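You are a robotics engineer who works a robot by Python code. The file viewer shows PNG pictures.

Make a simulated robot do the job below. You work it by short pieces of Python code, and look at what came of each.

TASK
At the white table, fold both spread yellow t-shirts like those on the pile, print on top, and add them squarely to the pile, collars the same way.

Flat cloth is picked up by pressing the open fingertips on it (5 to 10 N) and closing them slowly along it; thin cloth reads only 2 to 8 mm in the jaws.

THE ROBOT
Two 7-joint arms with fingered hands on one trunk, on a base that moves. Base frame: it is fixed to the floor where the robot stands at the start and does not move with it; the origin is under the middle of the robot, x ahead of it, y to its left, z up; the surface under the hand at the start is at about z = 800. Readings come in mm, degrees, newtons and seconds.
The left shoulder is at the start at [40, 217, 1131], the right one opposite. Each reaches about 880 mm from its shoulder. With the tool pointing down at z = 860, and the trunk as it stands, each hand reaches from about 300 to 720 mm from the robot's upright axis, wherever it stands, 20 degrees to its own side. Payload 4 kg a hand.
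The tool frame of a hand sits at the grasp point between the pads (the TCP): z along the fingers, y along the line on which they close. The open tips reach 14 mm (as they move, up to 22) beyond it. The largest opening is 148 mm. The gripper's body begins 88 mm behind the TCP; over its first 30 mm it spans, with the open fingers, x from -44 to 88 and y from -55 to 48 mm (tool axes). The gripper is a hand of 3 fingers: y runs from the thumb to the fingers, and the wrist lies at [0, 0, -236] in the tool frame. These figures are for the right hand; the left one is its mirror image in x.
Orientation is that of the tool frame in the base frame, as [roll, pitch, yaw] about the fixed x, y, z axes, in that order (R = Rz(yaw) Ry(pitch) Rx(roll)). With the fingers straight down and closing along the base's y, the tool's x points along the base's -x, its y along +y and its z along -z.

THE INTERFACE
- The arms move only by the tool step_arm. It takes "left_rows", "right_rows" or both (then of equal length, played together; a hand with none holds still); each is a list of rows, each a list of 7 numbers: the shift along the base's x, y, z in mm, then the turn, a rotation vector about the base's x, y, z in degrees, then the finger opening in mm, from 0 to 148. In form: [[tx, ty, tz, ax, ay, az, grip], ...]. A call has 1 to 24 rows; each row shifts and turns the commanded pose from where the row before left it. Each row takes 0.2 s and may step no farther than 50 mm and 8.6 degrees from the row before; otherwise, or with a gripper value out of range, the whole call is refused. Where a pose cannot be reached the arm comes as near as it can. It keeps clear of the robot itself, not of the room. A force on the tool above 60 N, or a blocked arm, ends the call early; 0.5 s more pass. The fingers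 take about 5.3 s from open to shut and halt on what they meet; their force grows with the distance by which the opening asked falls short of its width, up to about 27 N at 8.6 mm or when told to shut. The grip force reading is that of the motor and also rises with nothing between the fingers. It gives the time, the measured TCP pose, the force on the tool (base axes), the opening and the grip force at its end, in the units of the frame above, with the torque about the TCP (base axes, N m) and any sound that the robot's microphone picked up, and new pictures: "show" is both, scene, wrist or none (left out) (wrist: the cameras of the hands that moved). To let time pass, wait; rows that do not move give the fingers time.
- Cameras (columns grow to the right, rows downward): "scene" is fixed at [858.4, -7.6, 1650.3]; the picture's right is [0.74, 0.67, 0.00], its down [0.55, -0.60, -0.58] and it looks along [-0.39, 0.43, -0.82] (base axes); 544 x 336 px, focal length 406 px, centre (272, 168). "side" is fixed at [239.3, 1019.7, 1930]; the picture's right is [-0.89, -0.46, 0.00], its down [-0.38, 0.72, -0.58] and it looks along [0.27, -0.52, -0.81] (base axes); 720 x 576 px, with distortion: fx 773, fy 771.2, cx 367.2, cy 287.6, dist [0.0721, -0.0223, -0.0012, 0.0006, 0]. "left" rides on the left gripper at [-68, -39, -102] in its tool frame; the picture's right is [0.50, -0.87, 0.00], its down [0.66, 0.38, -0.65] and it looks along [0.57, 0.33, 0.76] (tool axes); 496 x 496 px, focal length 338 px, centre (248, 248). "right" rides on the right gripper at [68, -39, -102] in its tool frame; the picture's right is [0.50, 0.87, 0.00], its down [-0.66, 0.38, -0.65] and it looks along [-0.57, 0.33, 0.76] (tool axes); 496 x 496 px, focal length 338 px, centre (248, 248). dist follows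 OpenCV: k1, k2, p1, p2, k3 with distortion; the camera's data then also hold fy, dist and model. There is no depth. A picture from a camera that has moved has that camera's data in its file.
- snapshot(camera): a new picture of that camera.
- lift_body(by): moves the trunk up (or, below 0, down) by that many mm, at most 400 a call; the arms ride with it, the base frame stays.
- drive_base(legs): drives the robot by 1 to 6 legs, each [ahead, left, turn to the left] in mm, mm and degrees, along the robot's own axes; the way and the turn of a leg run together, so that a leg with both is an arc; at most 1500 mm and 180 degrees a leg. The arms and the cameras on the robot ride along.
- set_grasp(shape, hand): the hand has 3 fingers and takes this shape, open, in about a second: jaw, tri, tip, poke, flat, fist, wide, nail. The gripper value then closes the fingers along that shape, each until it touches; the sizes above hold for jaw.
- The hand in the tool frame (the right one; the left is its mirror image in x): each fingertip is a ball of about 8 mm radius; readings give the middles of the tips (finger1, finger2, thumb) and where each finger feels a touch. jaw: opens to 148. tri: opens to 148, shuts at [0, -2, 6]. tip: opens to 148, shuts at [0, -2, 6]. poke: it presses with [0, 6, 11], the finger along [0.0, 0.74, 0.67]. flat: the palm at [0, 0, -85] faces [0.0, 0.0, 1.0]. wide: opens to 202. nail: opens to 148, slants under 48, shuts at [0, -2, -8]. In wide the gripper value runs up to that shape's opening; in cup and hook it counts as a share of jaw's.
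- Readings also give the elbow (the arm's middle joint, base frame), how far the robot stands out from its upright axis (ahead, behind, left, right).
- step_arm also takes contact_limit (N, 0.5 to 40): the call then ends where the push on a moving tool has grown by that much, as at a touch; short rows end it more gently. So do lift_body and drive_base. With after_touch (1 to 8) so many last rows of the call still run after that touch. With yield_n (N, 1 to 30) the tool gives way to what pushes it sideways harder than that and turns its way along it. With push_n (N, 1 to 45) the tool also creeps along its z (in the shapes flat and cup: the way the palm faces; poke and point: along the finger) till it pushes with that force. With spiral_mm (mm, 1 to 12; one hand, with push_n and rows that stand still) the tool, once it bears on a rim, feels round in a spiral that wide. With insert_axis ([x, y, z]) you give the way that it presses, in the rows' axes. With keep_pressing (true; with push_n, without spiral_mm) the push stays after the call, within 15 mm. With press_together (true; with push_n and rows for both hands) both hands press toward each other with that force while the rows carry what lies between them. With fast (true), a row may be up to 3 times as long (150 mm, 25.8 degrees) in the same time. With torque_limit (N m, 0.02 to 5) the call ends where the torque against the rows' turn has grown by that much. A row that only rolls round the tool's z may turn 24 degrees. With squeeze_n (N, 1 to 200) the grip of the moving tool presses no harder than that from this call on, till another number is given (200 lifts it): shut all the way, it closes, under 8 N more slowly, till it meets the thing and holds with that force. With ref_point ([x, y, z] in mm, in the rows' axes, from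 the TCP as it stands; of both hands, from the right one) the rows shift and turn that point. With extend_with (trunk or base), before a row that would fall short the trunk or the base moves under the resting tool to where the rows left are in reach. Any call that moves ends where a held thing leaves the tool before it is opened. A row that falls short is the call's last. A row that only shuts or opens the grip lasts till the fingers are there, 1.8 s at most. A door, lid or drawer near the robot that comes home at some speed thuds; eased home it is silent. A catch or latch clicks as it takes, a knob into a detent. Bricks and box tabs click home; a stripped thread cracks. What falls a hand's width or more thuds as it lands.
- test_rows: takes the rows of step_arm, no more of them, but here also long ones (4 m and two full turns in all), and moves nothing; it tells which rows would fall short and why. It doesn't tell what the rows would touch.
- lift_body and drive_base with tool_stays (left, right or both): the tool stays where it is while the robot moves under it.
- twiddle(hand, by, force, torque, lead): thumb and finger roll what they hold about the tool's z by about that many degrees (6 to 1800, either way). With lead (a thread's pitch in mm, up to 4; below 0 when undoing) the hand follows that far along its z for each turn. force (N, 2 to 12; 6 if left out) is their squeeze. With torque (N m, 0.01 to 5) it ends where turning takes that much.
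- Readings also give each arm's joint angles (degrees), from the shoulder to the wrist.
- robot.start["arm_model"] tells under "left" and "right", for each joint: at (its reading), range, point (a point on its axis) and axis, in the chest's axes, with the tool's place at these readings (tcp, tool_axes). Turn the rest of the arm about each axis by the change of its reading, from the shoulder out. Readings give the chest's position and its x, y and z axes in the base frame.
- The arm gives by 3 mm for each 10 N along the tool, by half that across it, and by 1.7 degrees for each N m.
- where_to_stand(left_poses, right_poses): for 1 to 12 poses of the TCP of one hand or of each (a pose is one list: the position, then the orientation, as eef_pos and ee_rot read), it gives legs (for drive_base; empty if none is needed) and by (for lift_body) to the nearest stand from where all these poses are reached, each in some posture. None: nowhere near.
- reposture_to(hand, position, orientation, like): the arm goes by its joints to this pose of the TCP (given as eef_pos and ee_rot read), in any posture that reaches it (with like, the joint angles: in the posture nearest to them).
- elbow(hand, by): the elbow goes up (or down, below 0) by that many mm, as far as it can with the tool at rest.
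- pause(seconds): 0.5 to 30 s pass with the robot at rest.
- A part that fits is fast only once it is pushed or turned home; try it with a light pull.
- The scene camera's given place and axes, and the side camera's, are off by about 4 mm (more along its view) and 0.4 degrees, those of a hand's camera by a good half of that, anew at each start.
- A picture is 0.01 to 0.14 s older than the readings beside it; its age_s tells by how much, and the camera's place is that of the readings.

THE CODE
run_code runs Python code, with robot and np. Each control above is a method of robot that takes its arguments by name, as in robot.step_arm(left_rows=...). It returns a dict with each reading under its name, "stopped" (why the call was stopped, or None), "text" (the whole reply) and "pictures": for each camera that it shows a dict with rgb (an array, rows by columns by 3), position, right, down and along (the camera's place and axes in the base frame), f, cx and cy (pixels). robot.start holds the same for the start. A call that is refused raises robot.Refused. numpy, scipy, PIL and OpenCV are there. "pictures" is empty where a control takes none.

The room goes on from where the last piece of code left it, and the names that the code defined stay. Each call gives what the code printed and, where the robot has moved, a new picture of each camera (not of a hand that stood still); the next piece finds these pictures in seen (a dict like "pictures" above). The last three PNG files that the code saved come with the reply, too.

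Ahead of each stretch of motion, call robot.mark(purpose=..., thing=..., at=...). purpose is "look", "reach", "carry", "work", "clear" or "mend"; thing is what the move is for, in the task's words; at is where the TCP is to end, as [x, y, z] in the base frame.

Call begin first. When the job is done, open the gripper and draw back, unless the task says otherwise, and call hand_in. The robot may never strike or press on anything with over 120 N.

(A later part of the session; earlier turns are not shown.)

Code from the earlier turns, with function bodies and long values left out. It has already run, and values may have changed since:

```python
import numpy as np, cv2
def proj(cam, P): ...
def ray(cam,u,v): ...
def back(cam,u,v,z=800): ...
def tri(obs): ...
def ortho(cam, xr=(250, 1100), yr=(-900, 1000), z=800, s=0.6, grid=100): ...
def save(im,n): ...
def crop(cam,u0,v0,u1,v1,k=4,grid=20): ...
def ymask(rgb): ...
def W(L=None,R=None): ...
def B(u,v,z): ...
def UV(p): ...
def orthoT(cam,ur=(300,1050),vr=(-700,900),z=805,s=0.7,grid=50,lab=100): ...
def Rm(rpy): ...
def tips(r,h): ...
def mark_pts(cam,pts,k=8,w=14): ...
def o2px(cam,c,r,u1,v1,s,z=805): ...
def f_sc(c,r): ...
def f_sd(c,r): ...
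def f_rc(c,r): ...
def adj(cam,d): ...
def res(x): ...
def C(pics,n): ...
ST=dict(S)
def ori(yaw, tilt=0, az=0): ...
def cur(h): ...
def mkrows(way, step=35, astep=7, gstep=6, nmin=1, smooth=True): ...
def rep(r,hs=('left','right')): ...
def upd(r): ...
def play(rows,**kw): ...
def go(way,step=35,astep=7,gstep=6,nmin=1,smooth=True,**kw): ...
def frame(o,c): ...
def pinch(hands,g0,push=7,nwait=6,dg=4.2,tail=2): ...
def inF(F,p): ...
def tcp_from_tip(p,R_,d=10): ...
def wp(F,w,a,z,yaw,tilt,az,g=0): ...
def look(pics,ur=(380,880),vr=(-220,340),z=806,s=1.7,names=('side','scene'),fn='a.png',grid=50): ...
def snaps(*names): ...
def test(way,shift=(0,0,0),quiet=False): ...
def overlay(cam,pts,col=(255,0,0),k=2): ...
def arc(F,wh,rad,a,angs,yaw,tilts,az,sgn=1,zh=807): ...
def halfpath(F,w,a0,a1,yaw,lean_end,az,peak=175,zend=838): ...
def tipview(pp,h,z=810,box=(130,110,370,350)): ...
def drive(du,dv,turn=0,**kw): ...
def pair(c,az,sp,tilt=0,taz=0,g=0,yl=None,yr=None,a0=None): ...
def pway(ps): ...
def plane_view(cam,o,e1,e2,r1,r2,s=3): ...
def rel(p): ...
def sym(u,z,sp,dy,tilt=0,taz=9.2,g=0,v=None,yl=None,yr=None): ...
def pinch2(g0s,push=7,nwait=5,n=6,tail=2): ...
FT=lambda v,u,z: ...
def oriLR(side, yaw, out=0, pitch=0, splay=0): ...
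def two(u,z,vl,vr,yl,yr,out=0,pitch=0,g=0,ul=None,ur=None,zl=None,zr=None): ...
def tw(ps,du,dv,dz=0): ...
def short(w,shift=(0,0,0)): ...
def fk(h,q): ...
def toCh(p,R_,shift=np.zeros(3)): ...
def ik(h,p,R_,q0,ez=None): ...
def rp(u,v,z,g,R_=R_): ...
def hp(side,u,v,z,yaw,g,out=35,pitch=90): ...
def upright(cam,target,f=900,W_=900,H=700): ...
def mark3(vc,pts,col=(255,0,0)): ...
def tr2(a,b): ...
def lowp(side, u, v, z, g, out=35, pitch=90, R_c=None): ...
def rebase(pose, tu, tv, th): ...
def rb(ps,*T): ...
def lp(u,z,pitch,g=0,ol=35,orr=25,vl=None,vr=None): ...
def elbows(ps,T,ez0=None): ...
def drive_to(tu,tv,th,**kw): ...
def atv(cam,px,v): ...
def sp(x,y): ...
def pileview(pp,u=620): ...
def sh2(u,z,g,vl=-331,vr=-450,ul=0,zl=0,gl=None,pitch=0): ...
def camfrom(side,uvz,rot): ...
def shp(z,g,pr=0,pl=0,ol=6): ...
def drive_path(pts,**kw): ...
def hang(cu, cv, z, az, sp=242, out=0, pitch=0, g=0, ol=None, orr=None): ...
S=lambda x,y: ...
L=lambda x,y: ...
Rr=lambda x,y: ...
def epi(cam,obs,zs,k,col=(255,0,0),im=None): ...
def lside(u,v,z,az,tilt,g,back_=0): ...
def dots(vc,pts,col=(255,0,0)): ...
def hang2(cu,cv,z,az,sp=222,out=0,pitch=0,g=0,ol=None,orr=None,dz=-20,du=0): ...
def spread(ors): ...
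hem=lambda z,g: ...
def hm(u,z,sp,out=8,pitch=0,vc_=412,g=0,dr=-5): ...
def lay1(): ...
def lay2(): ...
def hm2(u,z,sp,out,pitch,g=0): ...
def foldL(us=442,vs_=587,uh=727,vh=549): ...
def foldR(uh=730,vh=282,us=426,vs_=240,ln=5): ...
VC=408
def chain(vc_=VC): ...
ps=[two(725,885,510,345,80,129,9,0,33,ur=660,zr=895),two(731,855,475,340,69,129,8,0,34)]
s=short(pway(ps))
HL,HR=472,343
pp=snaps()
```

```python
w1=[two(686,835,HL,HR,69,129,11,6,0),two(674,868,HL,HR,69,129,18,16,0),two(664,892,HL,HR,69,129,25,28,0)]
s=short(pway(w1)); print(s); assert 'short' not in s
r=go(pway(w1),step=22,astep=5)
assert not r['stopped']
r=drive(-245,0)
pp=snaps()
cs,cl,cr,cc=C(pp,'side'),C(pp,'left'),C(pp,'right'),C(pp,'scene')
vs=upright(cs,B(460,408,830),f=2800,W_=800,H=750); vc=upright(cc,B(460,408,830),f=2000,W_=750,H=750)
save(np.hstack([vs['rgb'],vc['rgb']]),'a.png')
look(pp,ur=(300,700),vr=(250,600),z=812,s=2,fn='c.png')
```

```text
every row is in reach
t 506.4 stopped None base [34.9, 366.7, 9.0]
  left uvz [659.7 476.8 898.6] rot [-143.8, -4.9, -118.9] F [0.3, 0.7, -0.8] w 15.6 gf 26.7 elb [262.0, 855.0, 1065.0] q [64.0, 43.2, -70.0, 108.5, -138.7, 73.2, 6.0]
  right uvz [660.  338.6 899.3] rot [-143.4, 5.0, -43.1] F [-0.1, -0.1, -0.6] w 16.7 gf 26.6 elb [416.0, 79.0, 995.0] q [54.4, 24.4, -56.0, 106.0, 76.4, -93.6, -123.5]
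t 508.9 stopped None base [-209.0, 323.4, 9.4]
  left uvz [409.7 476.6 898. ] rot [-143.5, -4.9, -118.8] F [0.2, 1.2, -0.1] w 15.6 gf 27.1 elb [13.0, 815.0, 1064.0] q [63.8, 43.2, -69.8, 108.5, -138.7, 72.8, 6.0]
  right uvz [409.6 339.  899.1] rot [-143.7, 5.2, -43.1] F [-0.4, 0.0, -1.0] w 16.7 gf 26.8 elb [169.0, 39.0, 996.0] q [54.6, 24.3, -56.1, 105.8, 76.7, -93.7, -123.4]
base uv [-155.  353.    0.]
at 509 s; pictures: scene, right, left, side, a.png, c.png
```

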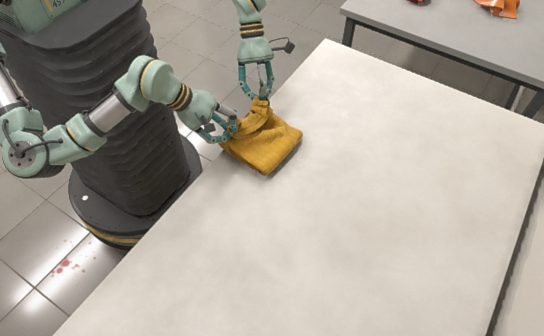

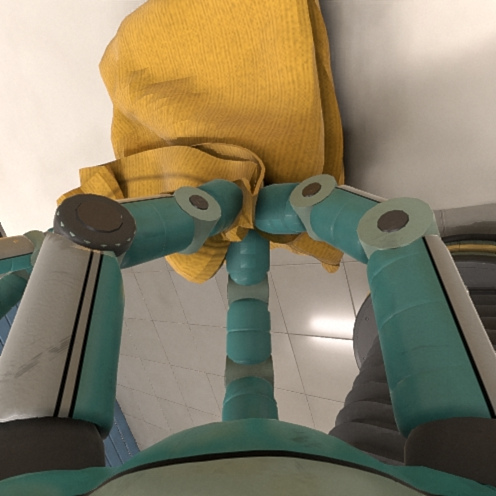

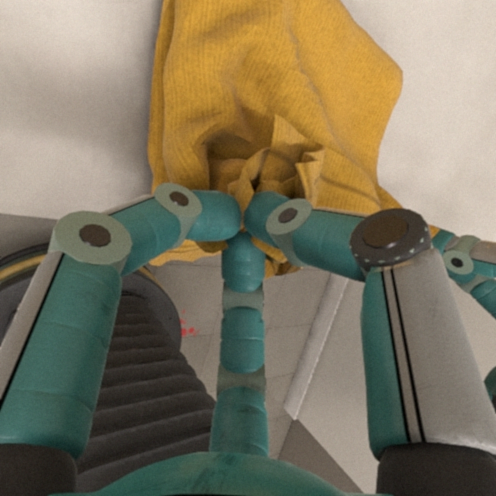

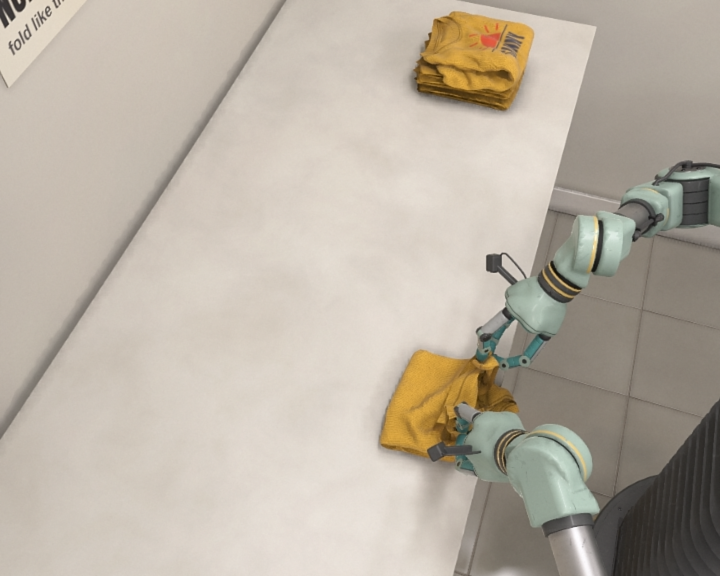

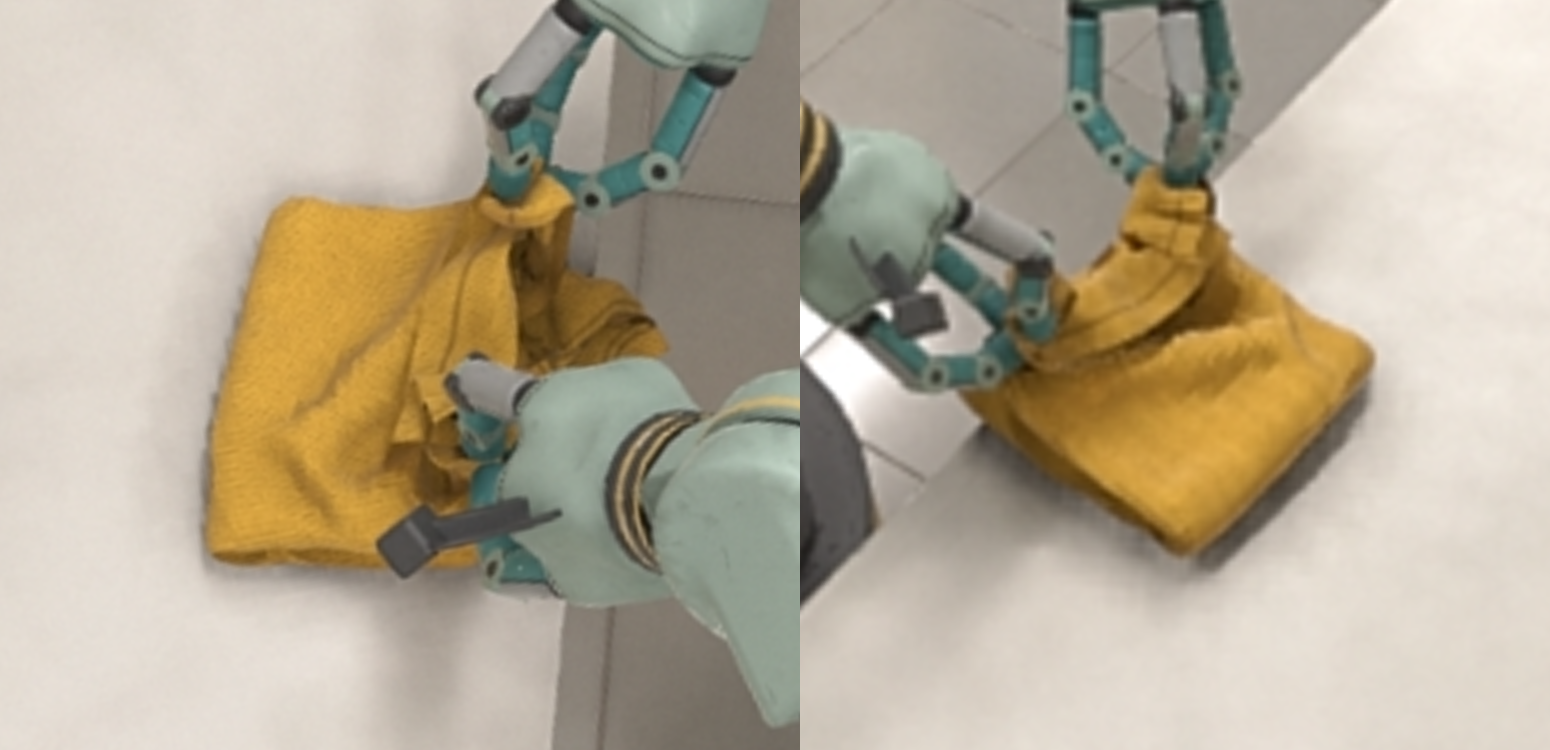

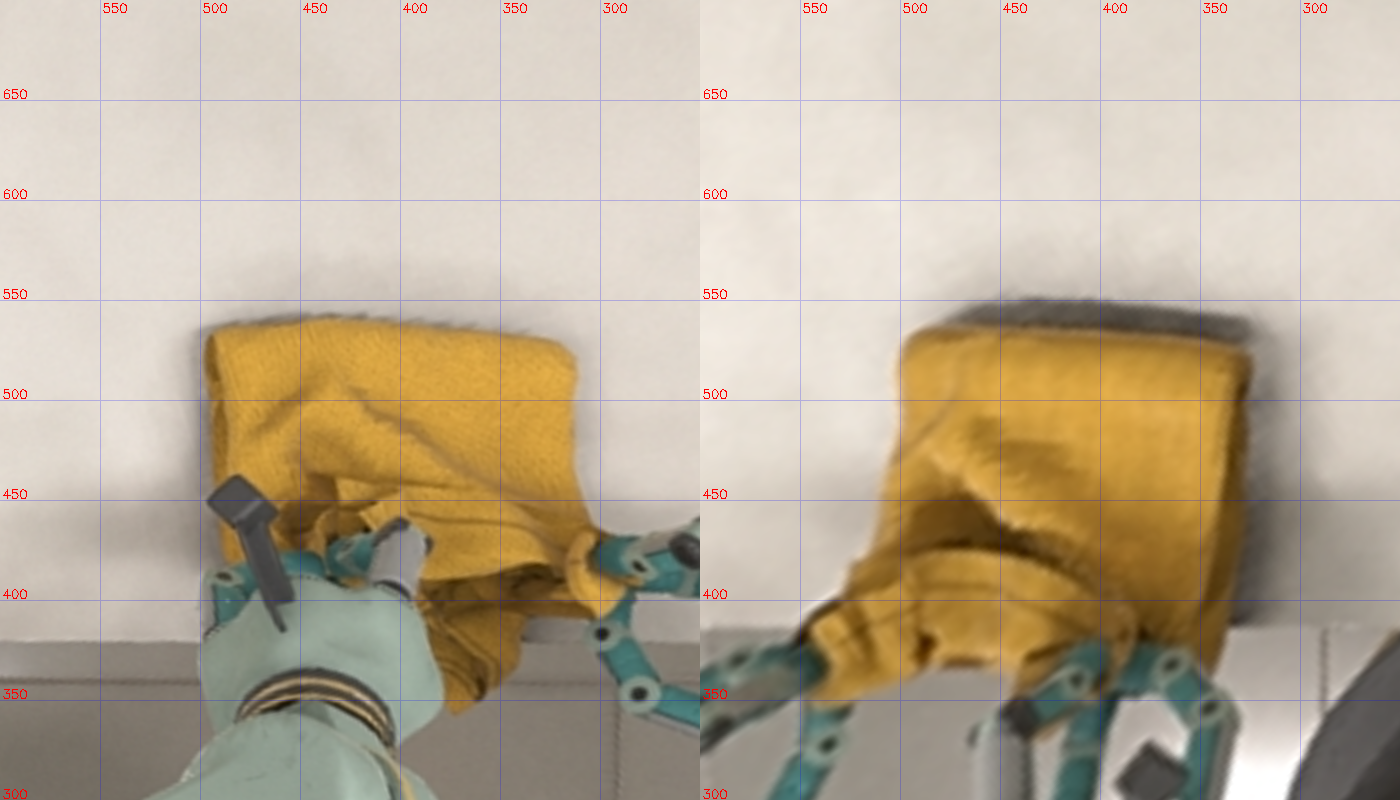

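```python
w=[two(404,878,HL,HR,69,129,33,42,0),two(398,863,HL,HR,69,129,38,58,0),two(392,850,HL,HR,69,129,38,74,0),two(388,849,HL,HR,69,129,38,88,0)]
s=short(pway(w)); print(s); assert 'short' not in s
r=go(pway(w),step=15,astep=5.5)
pp=snaps()
cs,cl,cr,cc=C(pp,'side'),C(pp,'left'),C(pp,'right'),C(pp,'scene')
vs=upright(cs,B(430,408,830),f=3400,W_=800,H=750); vc=upright(cc,B(430,408,830),f=2400,W_=750,H=750)
save(np.hstack([vs['rgb'],vc['rgb']]),'a.png')
vL=upright(cl,B(390,450,830),f=450,W_=750,H=700); vR=upright(cr,B(390,365,830),f=450,W_=750,H=700)
save(np.hstack([vL['rgb'],vR['rgb']]),'b.png')
look(pp,ur=(300,600),vr=(280,560),z=825,s=2.6,fn='c.png')
```

```text
every row is in reach
t 513.9 stopped None base [-208.9, 323.4, 9.4]
  left uvz [379.4 477.9 849.8] rot [-91.6, 29.1, -119.5] F [1.2, 2.2, 0.3] w 15.5 gf 26.5 elb [-163.0, 762.0, 889.0] q [10.5, 37.2, -37.5, 103.8, -161.4, -0.1, -12.1]
  right uvz [379.8 336.8 850.2] rot [-91.8, -28.5, -42.1] F [-1.9, 2.9, 1.1] w 16.3 gf 26.8 elb [-9.0, -4.0, 860.0] q [14.7, 26.1, -45.5, 103.9, -22.8, -12.9, -150.8]
at 514 s; pictures: scene, right, left, side, a.png, b.png, c.png
```

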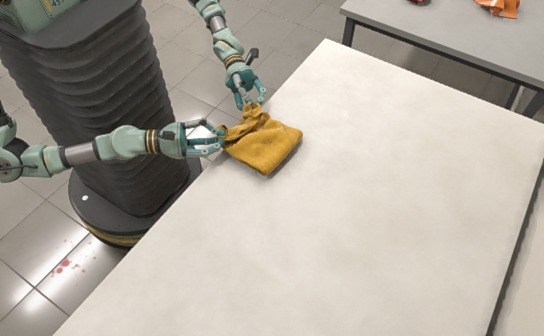

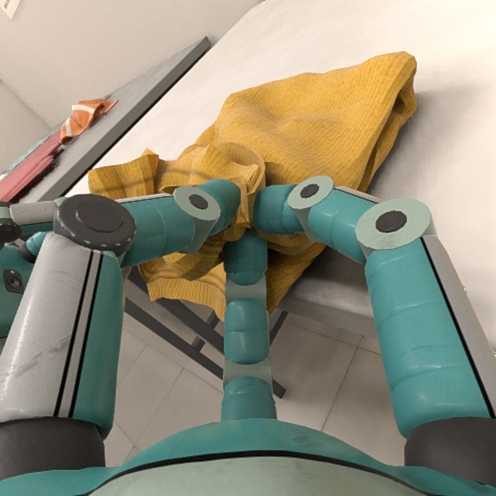

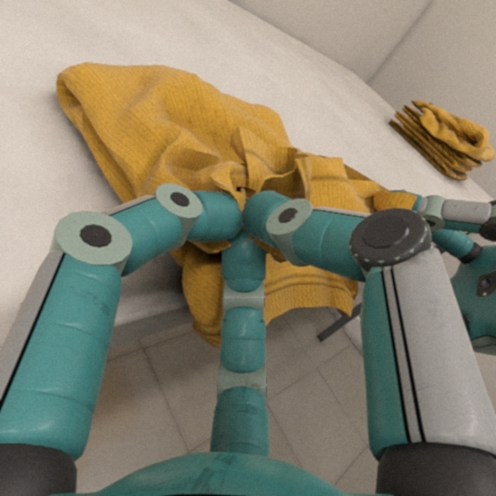

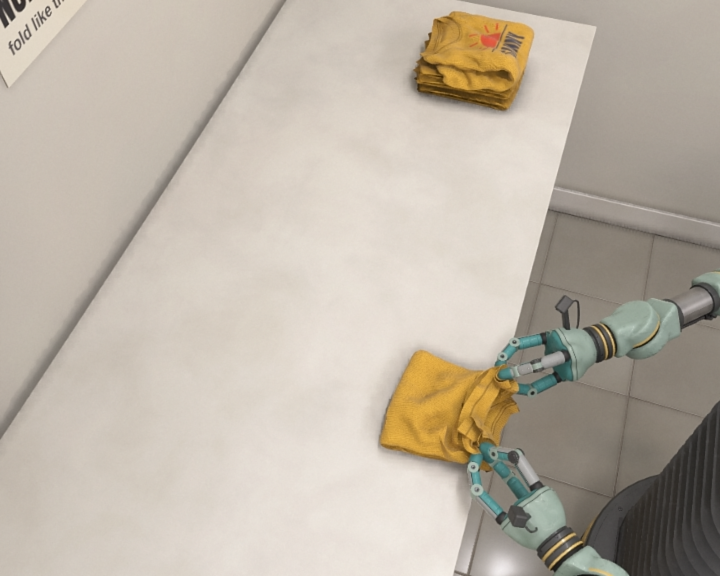

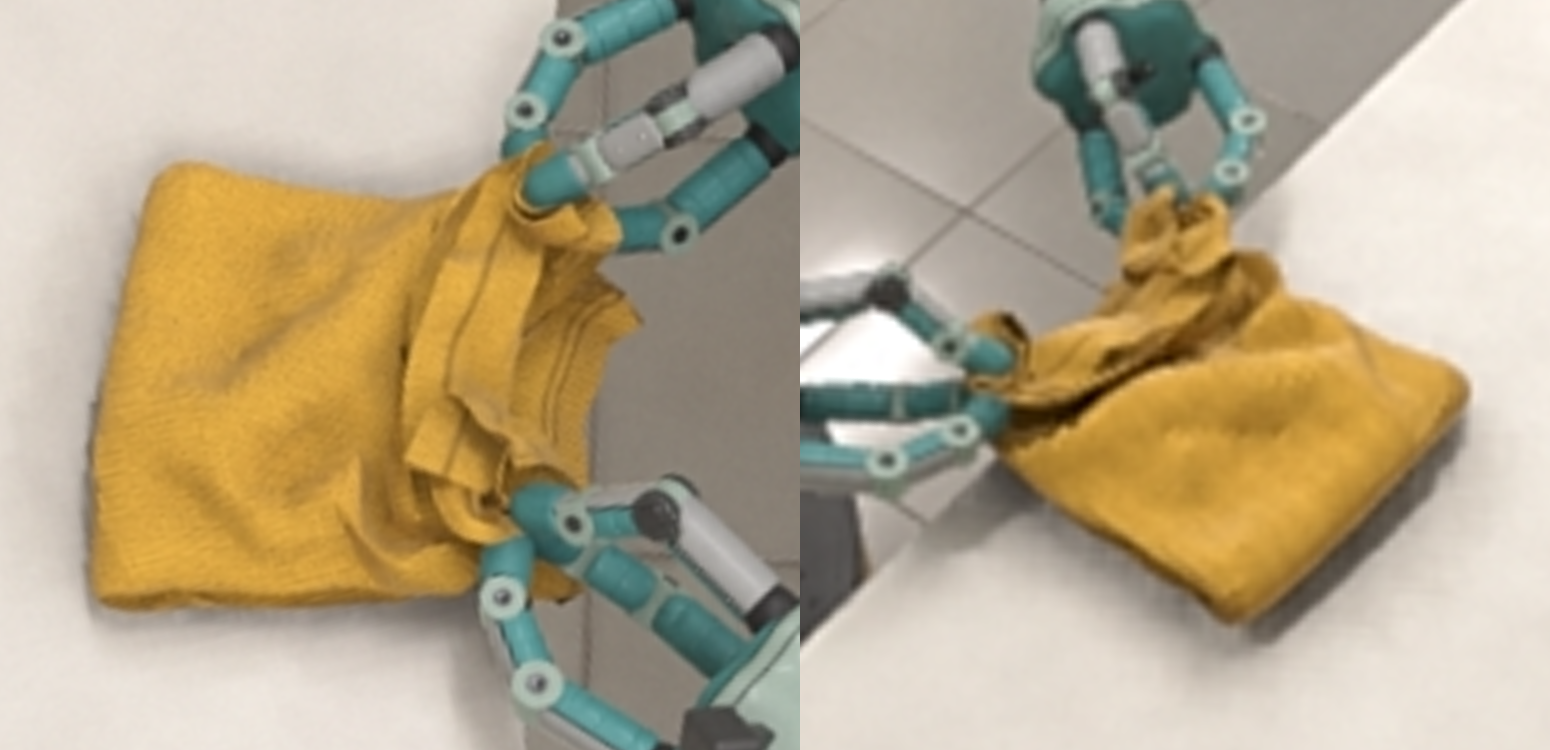

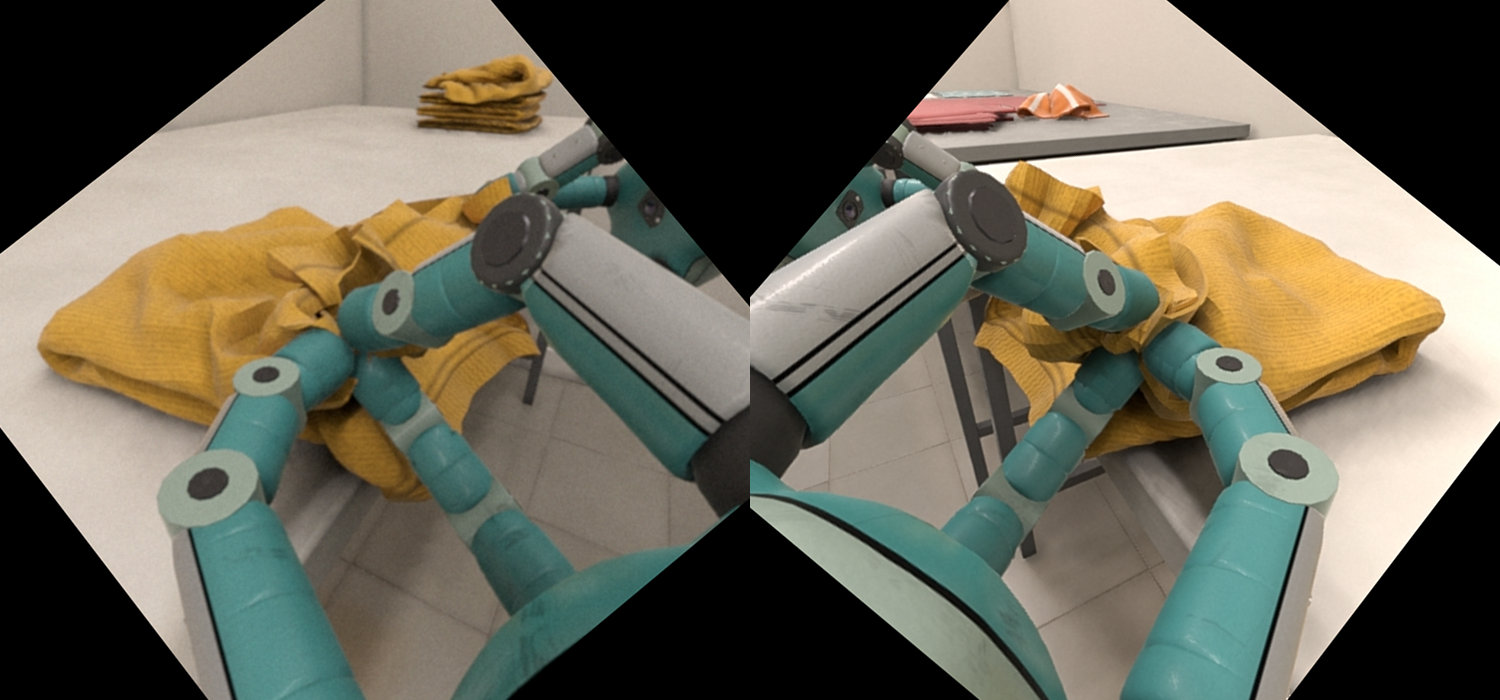

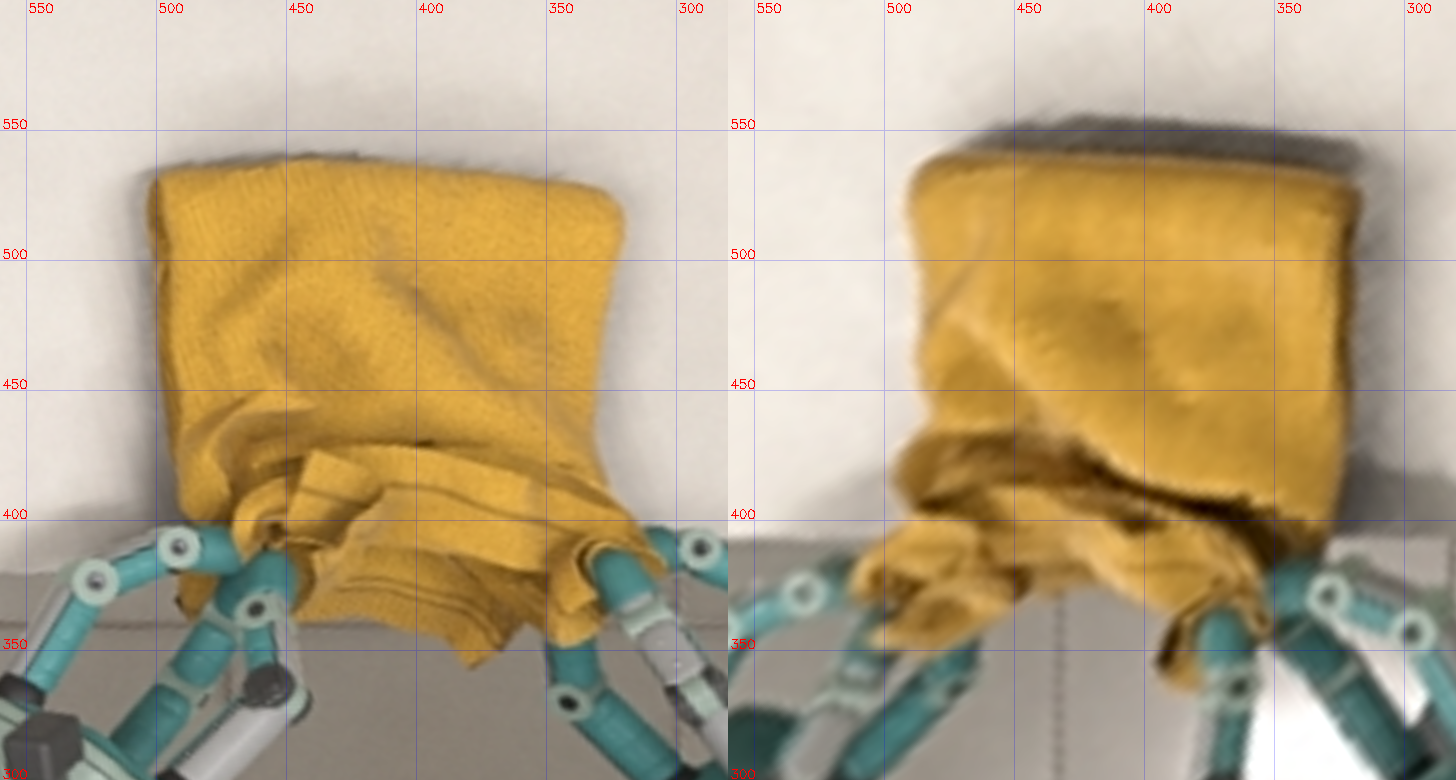

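```python
w=[two(396,846,HL-2,HR+3,69,129,38,84,0),two(395,847,HL-2,HR+3,69,129,38,84,22),two(380,849,HL,HR+1,69,129,38,84,32),two(348,856,HL+8,HR-7,69,129,37,80,34)]
s=short(pway(w)); print(s); assert 'short' not in s
robot.mark(purpose='clear',thing='second yellow t-shirt (hem)',at=[float(x) for x in w[-1][1][0]])
r=go(pway(w),step=14,astep=5,gstep=5.5,smooth=False)
def pview(u=430,z=825):
    global pp,cs,cl,cr,cc,vs,vc,vL,vR
    pp=snaps()
    cs,cl,cr,cc=C(pp,'side'),C(pp,'left'),C(pp,'right'),C(pp,'scene')
    vs=upright(cs,B(u,408,830),f=3400,W_=800,H=750); vc=upright(cc,B(u,408,830),f=2400,W_=750,H=750)
    save(np.hstack([vs['rgb'],vc['rgb']]),'a.png')
    vL=upright(cl,B(u-50,440,820),f=520,W_=750,H=700); vR=upright(cr,B(u-50,375,820),f=520,W_=750,H=700)
    save(np.hstack([vL['rgb'],vR['rgb']]),'b.png')
    look(pp,ur=(u-140,u+150),vr=(280,560),z=z,s=2.6,fn='c.png')
pview()
```

```text
every row is in reach
t 518.5 stopped None base [-208.9, 323.4, 9.4]
  left uvz [340.3 486.1 856.5] rot [-99.0, 23.9, -122.0] F [0.6, 1.8, -0.4] w 32.1 gf 0.1 elb [-205.0, 755.0, 880.0] q [1.6, 36.5, -26.7, 115.7, -145.4, 18.1, -34.7]
  right uvz [340.3 330.3 856.3] rot [-98.7, -23.7, -39.8] F [-0.7, 2.4, 0.7] w 32.8 gf 0.0 elb [-6.0, -38.0, 877.0] q [15.4, 32.4, -51.6, 115.9, -11.4, -29.1, -145.5]
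at 519 s; pictures: scene, right, left, side, a.png, b.png, c.png
```

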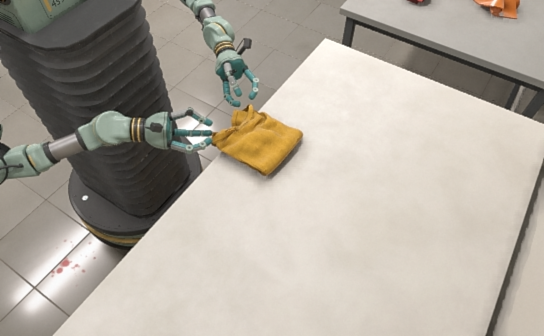

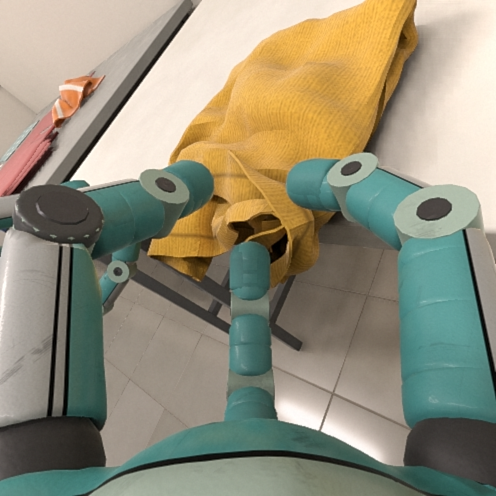

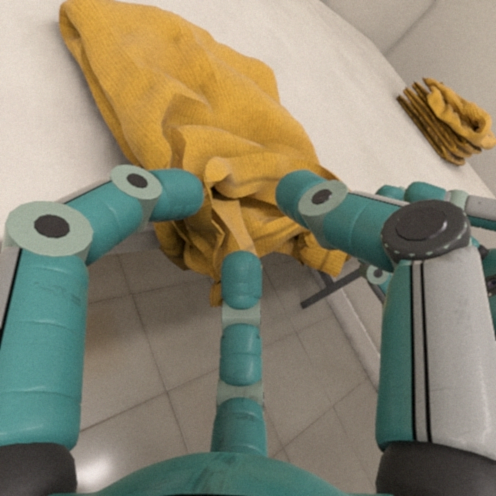

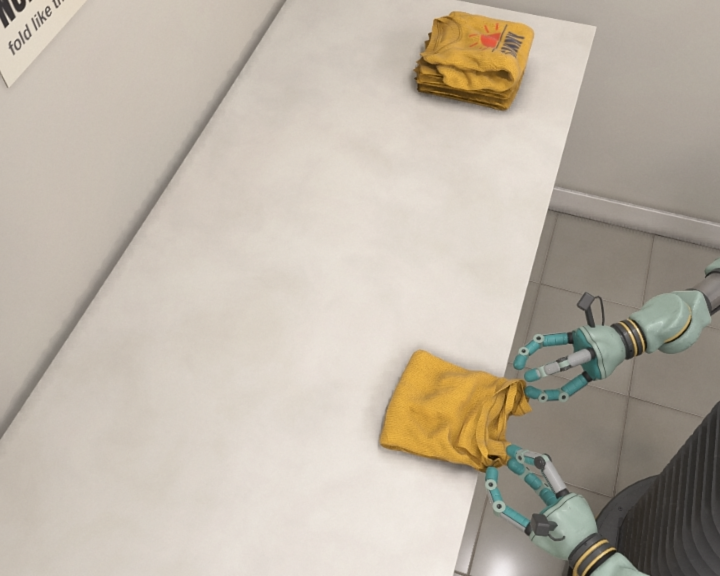

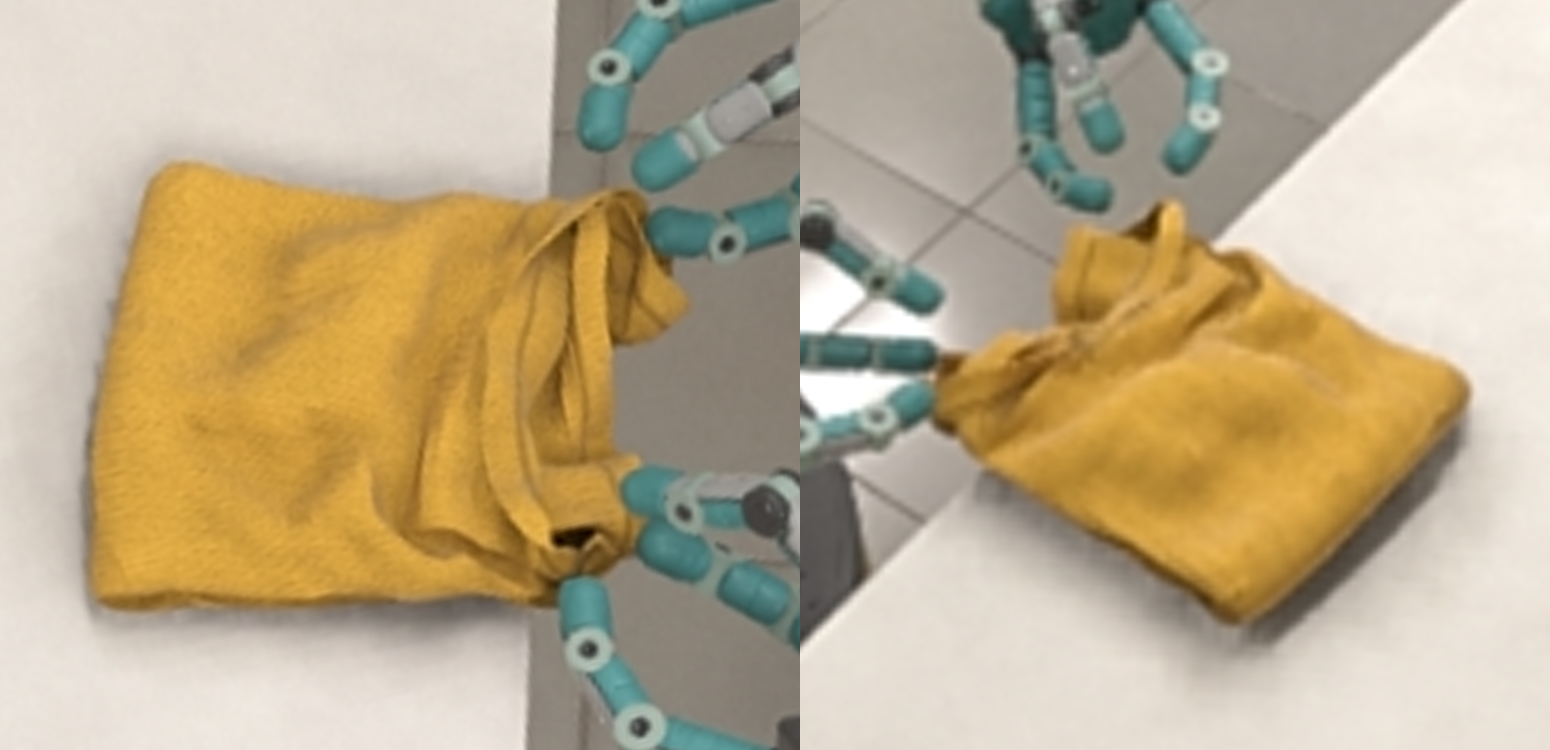

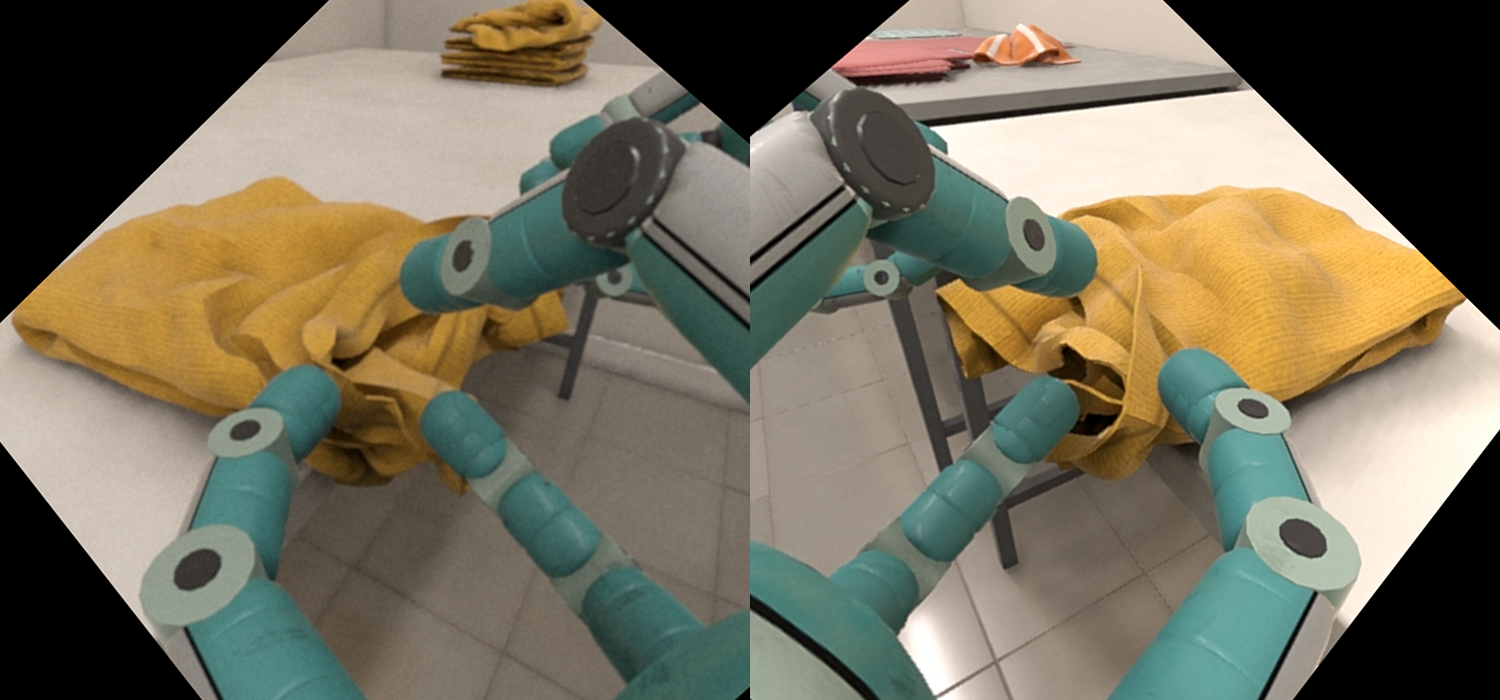

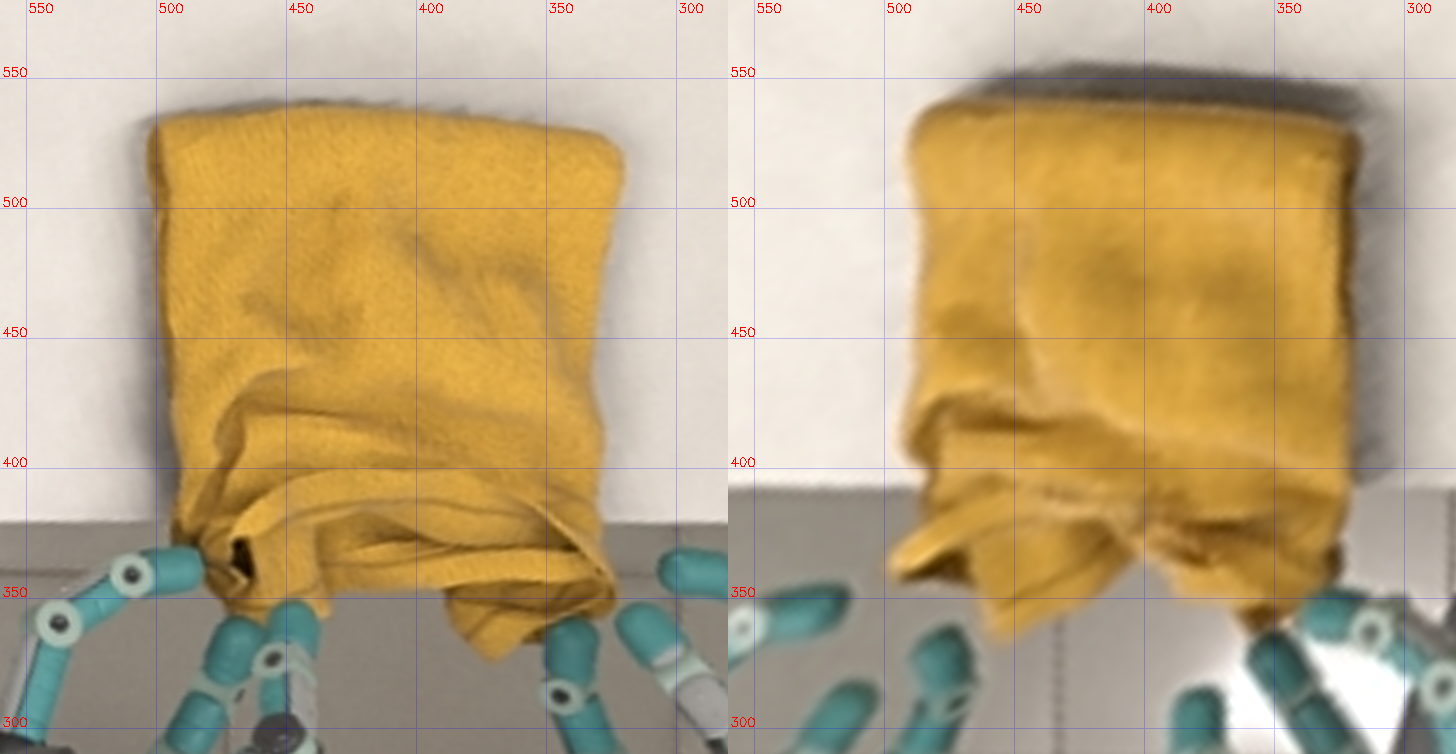

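```python
w={'left':[hp('left',312,494,848,80,52,37,86),hp('left',300,496,830,120,76),hp('left',304,492,815,159,96),lowp('left',328,474,750,104)],
   'right':[hp('right',312,322,848,120,52,37,86),hp('right',300,320,830,80,76),hp('right',304,324,815,39,96),lowp('right',325,345,748,104)]}
tail=[(lowp('left',u,VC+dv,z,g),lowp('right',u,VC-dv,z,g)) for u,dv,z,g in ((365,55,752,104),(366,55,790,70),(335,55,795,10))]
s=short({h:w[h]+pway(tail)[h] for h in w}); print(s); assert 'short' not in s
robot.mark(purpose='reach',thing='second yellow t-shirt (all layers at the open end)',at=[float(x) for x in w['right'][-1][0]])
r=go(w,step=22,astep=8,gstep=5.5)
pp=snaps(); cs,cl,cr,cc=C(pp,'side'),C(pp,'left'),C(pp,'right'),C(pp,'scene')
for h in ('left','right'): print(h,UV(pp[h]['position']).round(0),[UV(t).round(0) for t in tips(ST,h)])
vL=upright(cl,B(355,440,800),f=700); vR=upright(cr,B(355,375,800),f=700)
edge=[(379,v,800) for v in range(275,560,25)]
save(np.hstack([mark3(vL,edge),mark3(vR,edge)]),'b.png')
look(pp,ur=(290,580),vr=(280,560),z=820,s=2.6,fn='c.png')
```

```text
every row is in reach
t 523.5 stopped None base [-208.9, 323.4, 9.4]
  left uvz [322.1 477.5 809.3] rot [-89.9, -59.9, -115.8] F [1.1, 2.2, -0.1] w 102.3 gf 0.1 elb [-202.0, 765.0, 887.0] q [3.6, 39.2, -44.1, 104.8, -105.3, -16.1, 24.4]
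  right uvz [319.2 341.2 807.1] rot [-89.6, 60.1, -45.4] F [-1.1, 2.7, 0.4] w 102.2 gf 0.1 elb [-113.0, 31.0, 826.0] q [-2.5, 16.9, -33.2, 103.9, 2.5, -2.3, -108.7]
left [278. 592. 770.] [array([327., 474., 750.]), array([298., 432., 838.]), array([357., 516., 840.])]
right [275. 227. 767.] [array([325., 345., 748.]), array([294., 387., 837.]), array([353., 303., 838.])]
at 524 s; pictures: scene, right, left, side, b.png, c.png
```

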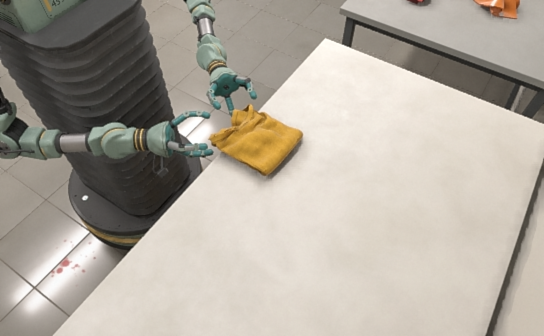

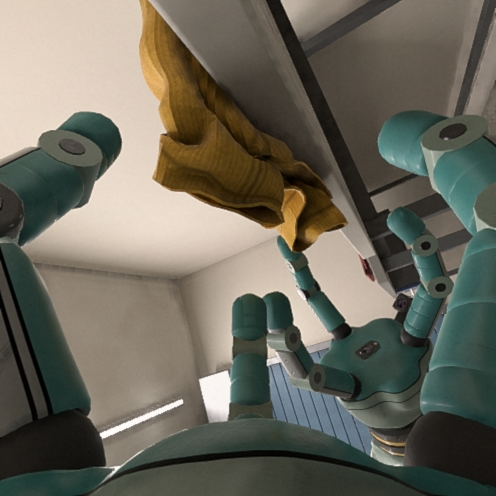

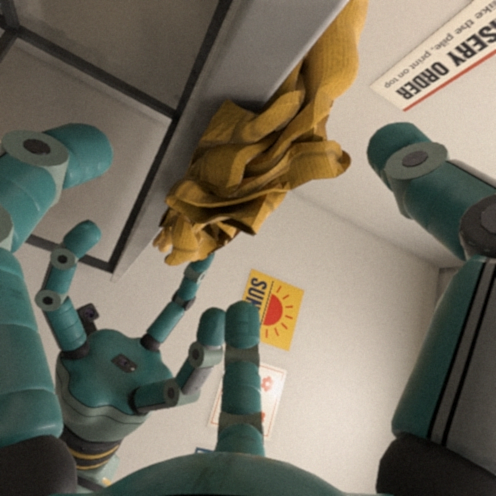

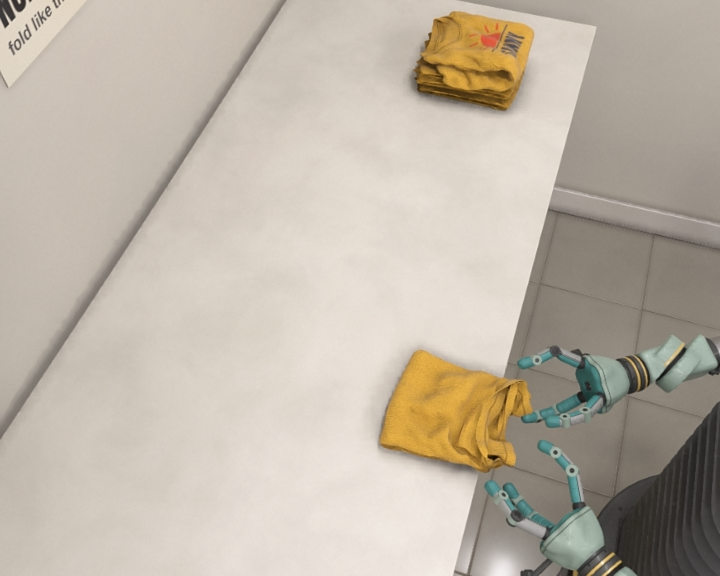

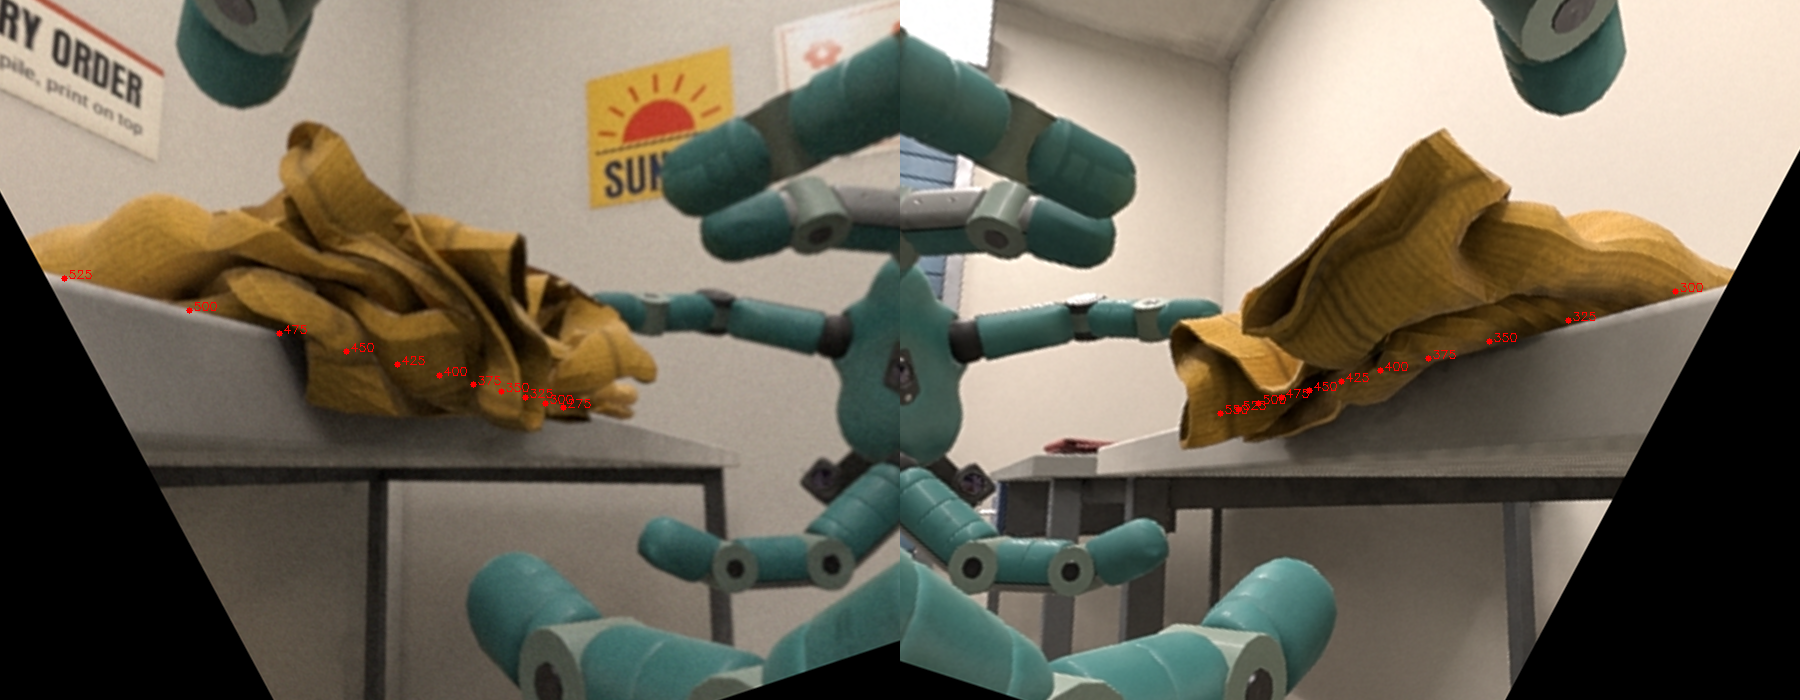

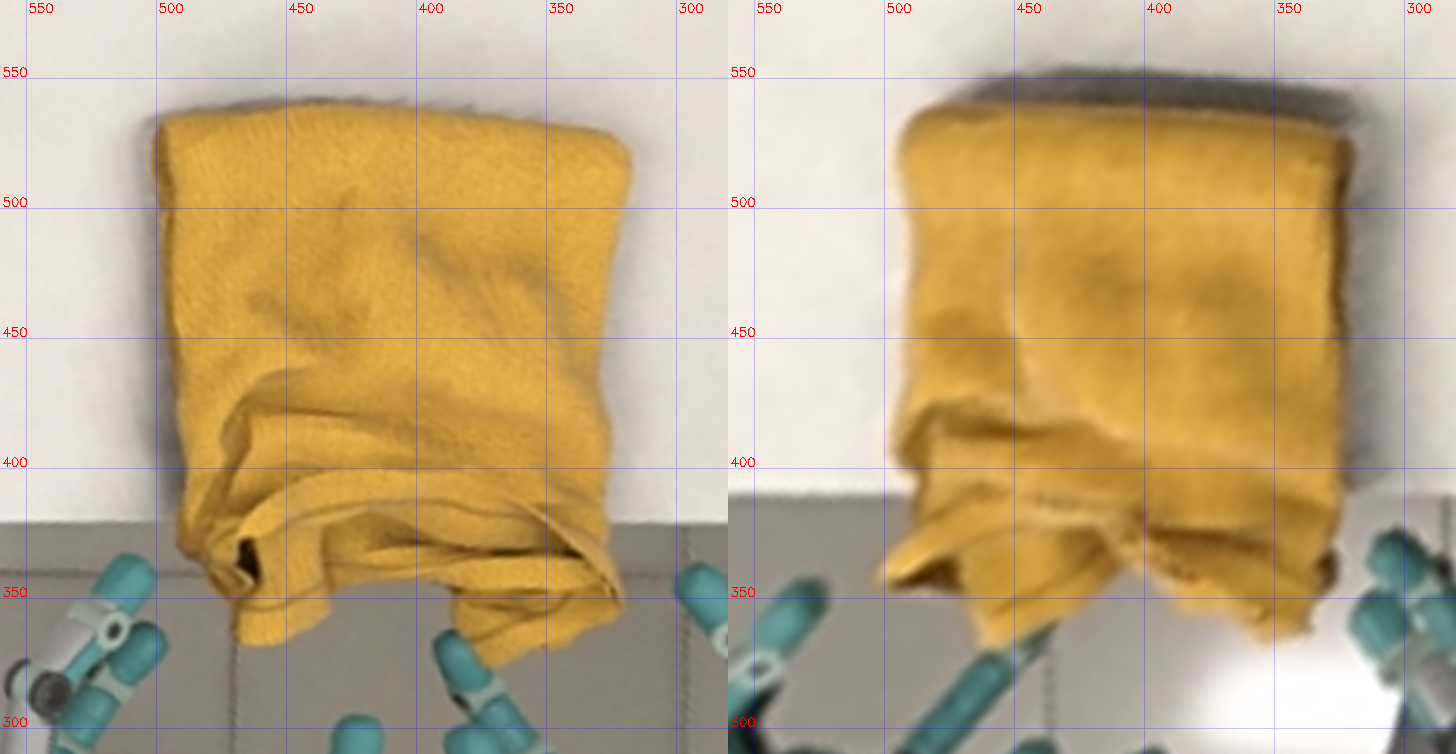

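```python
vL=upright(cl,B(355,440,800),f=1300,W_=950,H=750); vR=upright(cr,B(355,375,805),f=1300,W_=950,H=750)
g=lambda vc:(np.clip((vc['rgb']/255.)**0.6,0,1)*255).astype(np.uint8)
vL['rgb']=g(vL); vR['rgb']=g(vR)
edge=[(379,v,800) for v in range(325,510,25)]
save(np.hstack([mark3(vL,edge),mark3(vR,edge)]),'b.png')
for p in ((346,368,800),(346,368,790),(355,478,800),(365,345,810)): print(p,proj(vL,B(*p))[0].round(),proj(vR,B(*p))[0].round())
```

```text
(346, 368, 800) [703. 433.] [439. 396.]
(346, 368, 790) [704. 489.] [439. 474.]
(355, 478, 800) [314. 321.] [233. 494.]
(365, 345, 810) [644. 402.] [666. 296.]
at 524 s; pictures: b.png
```

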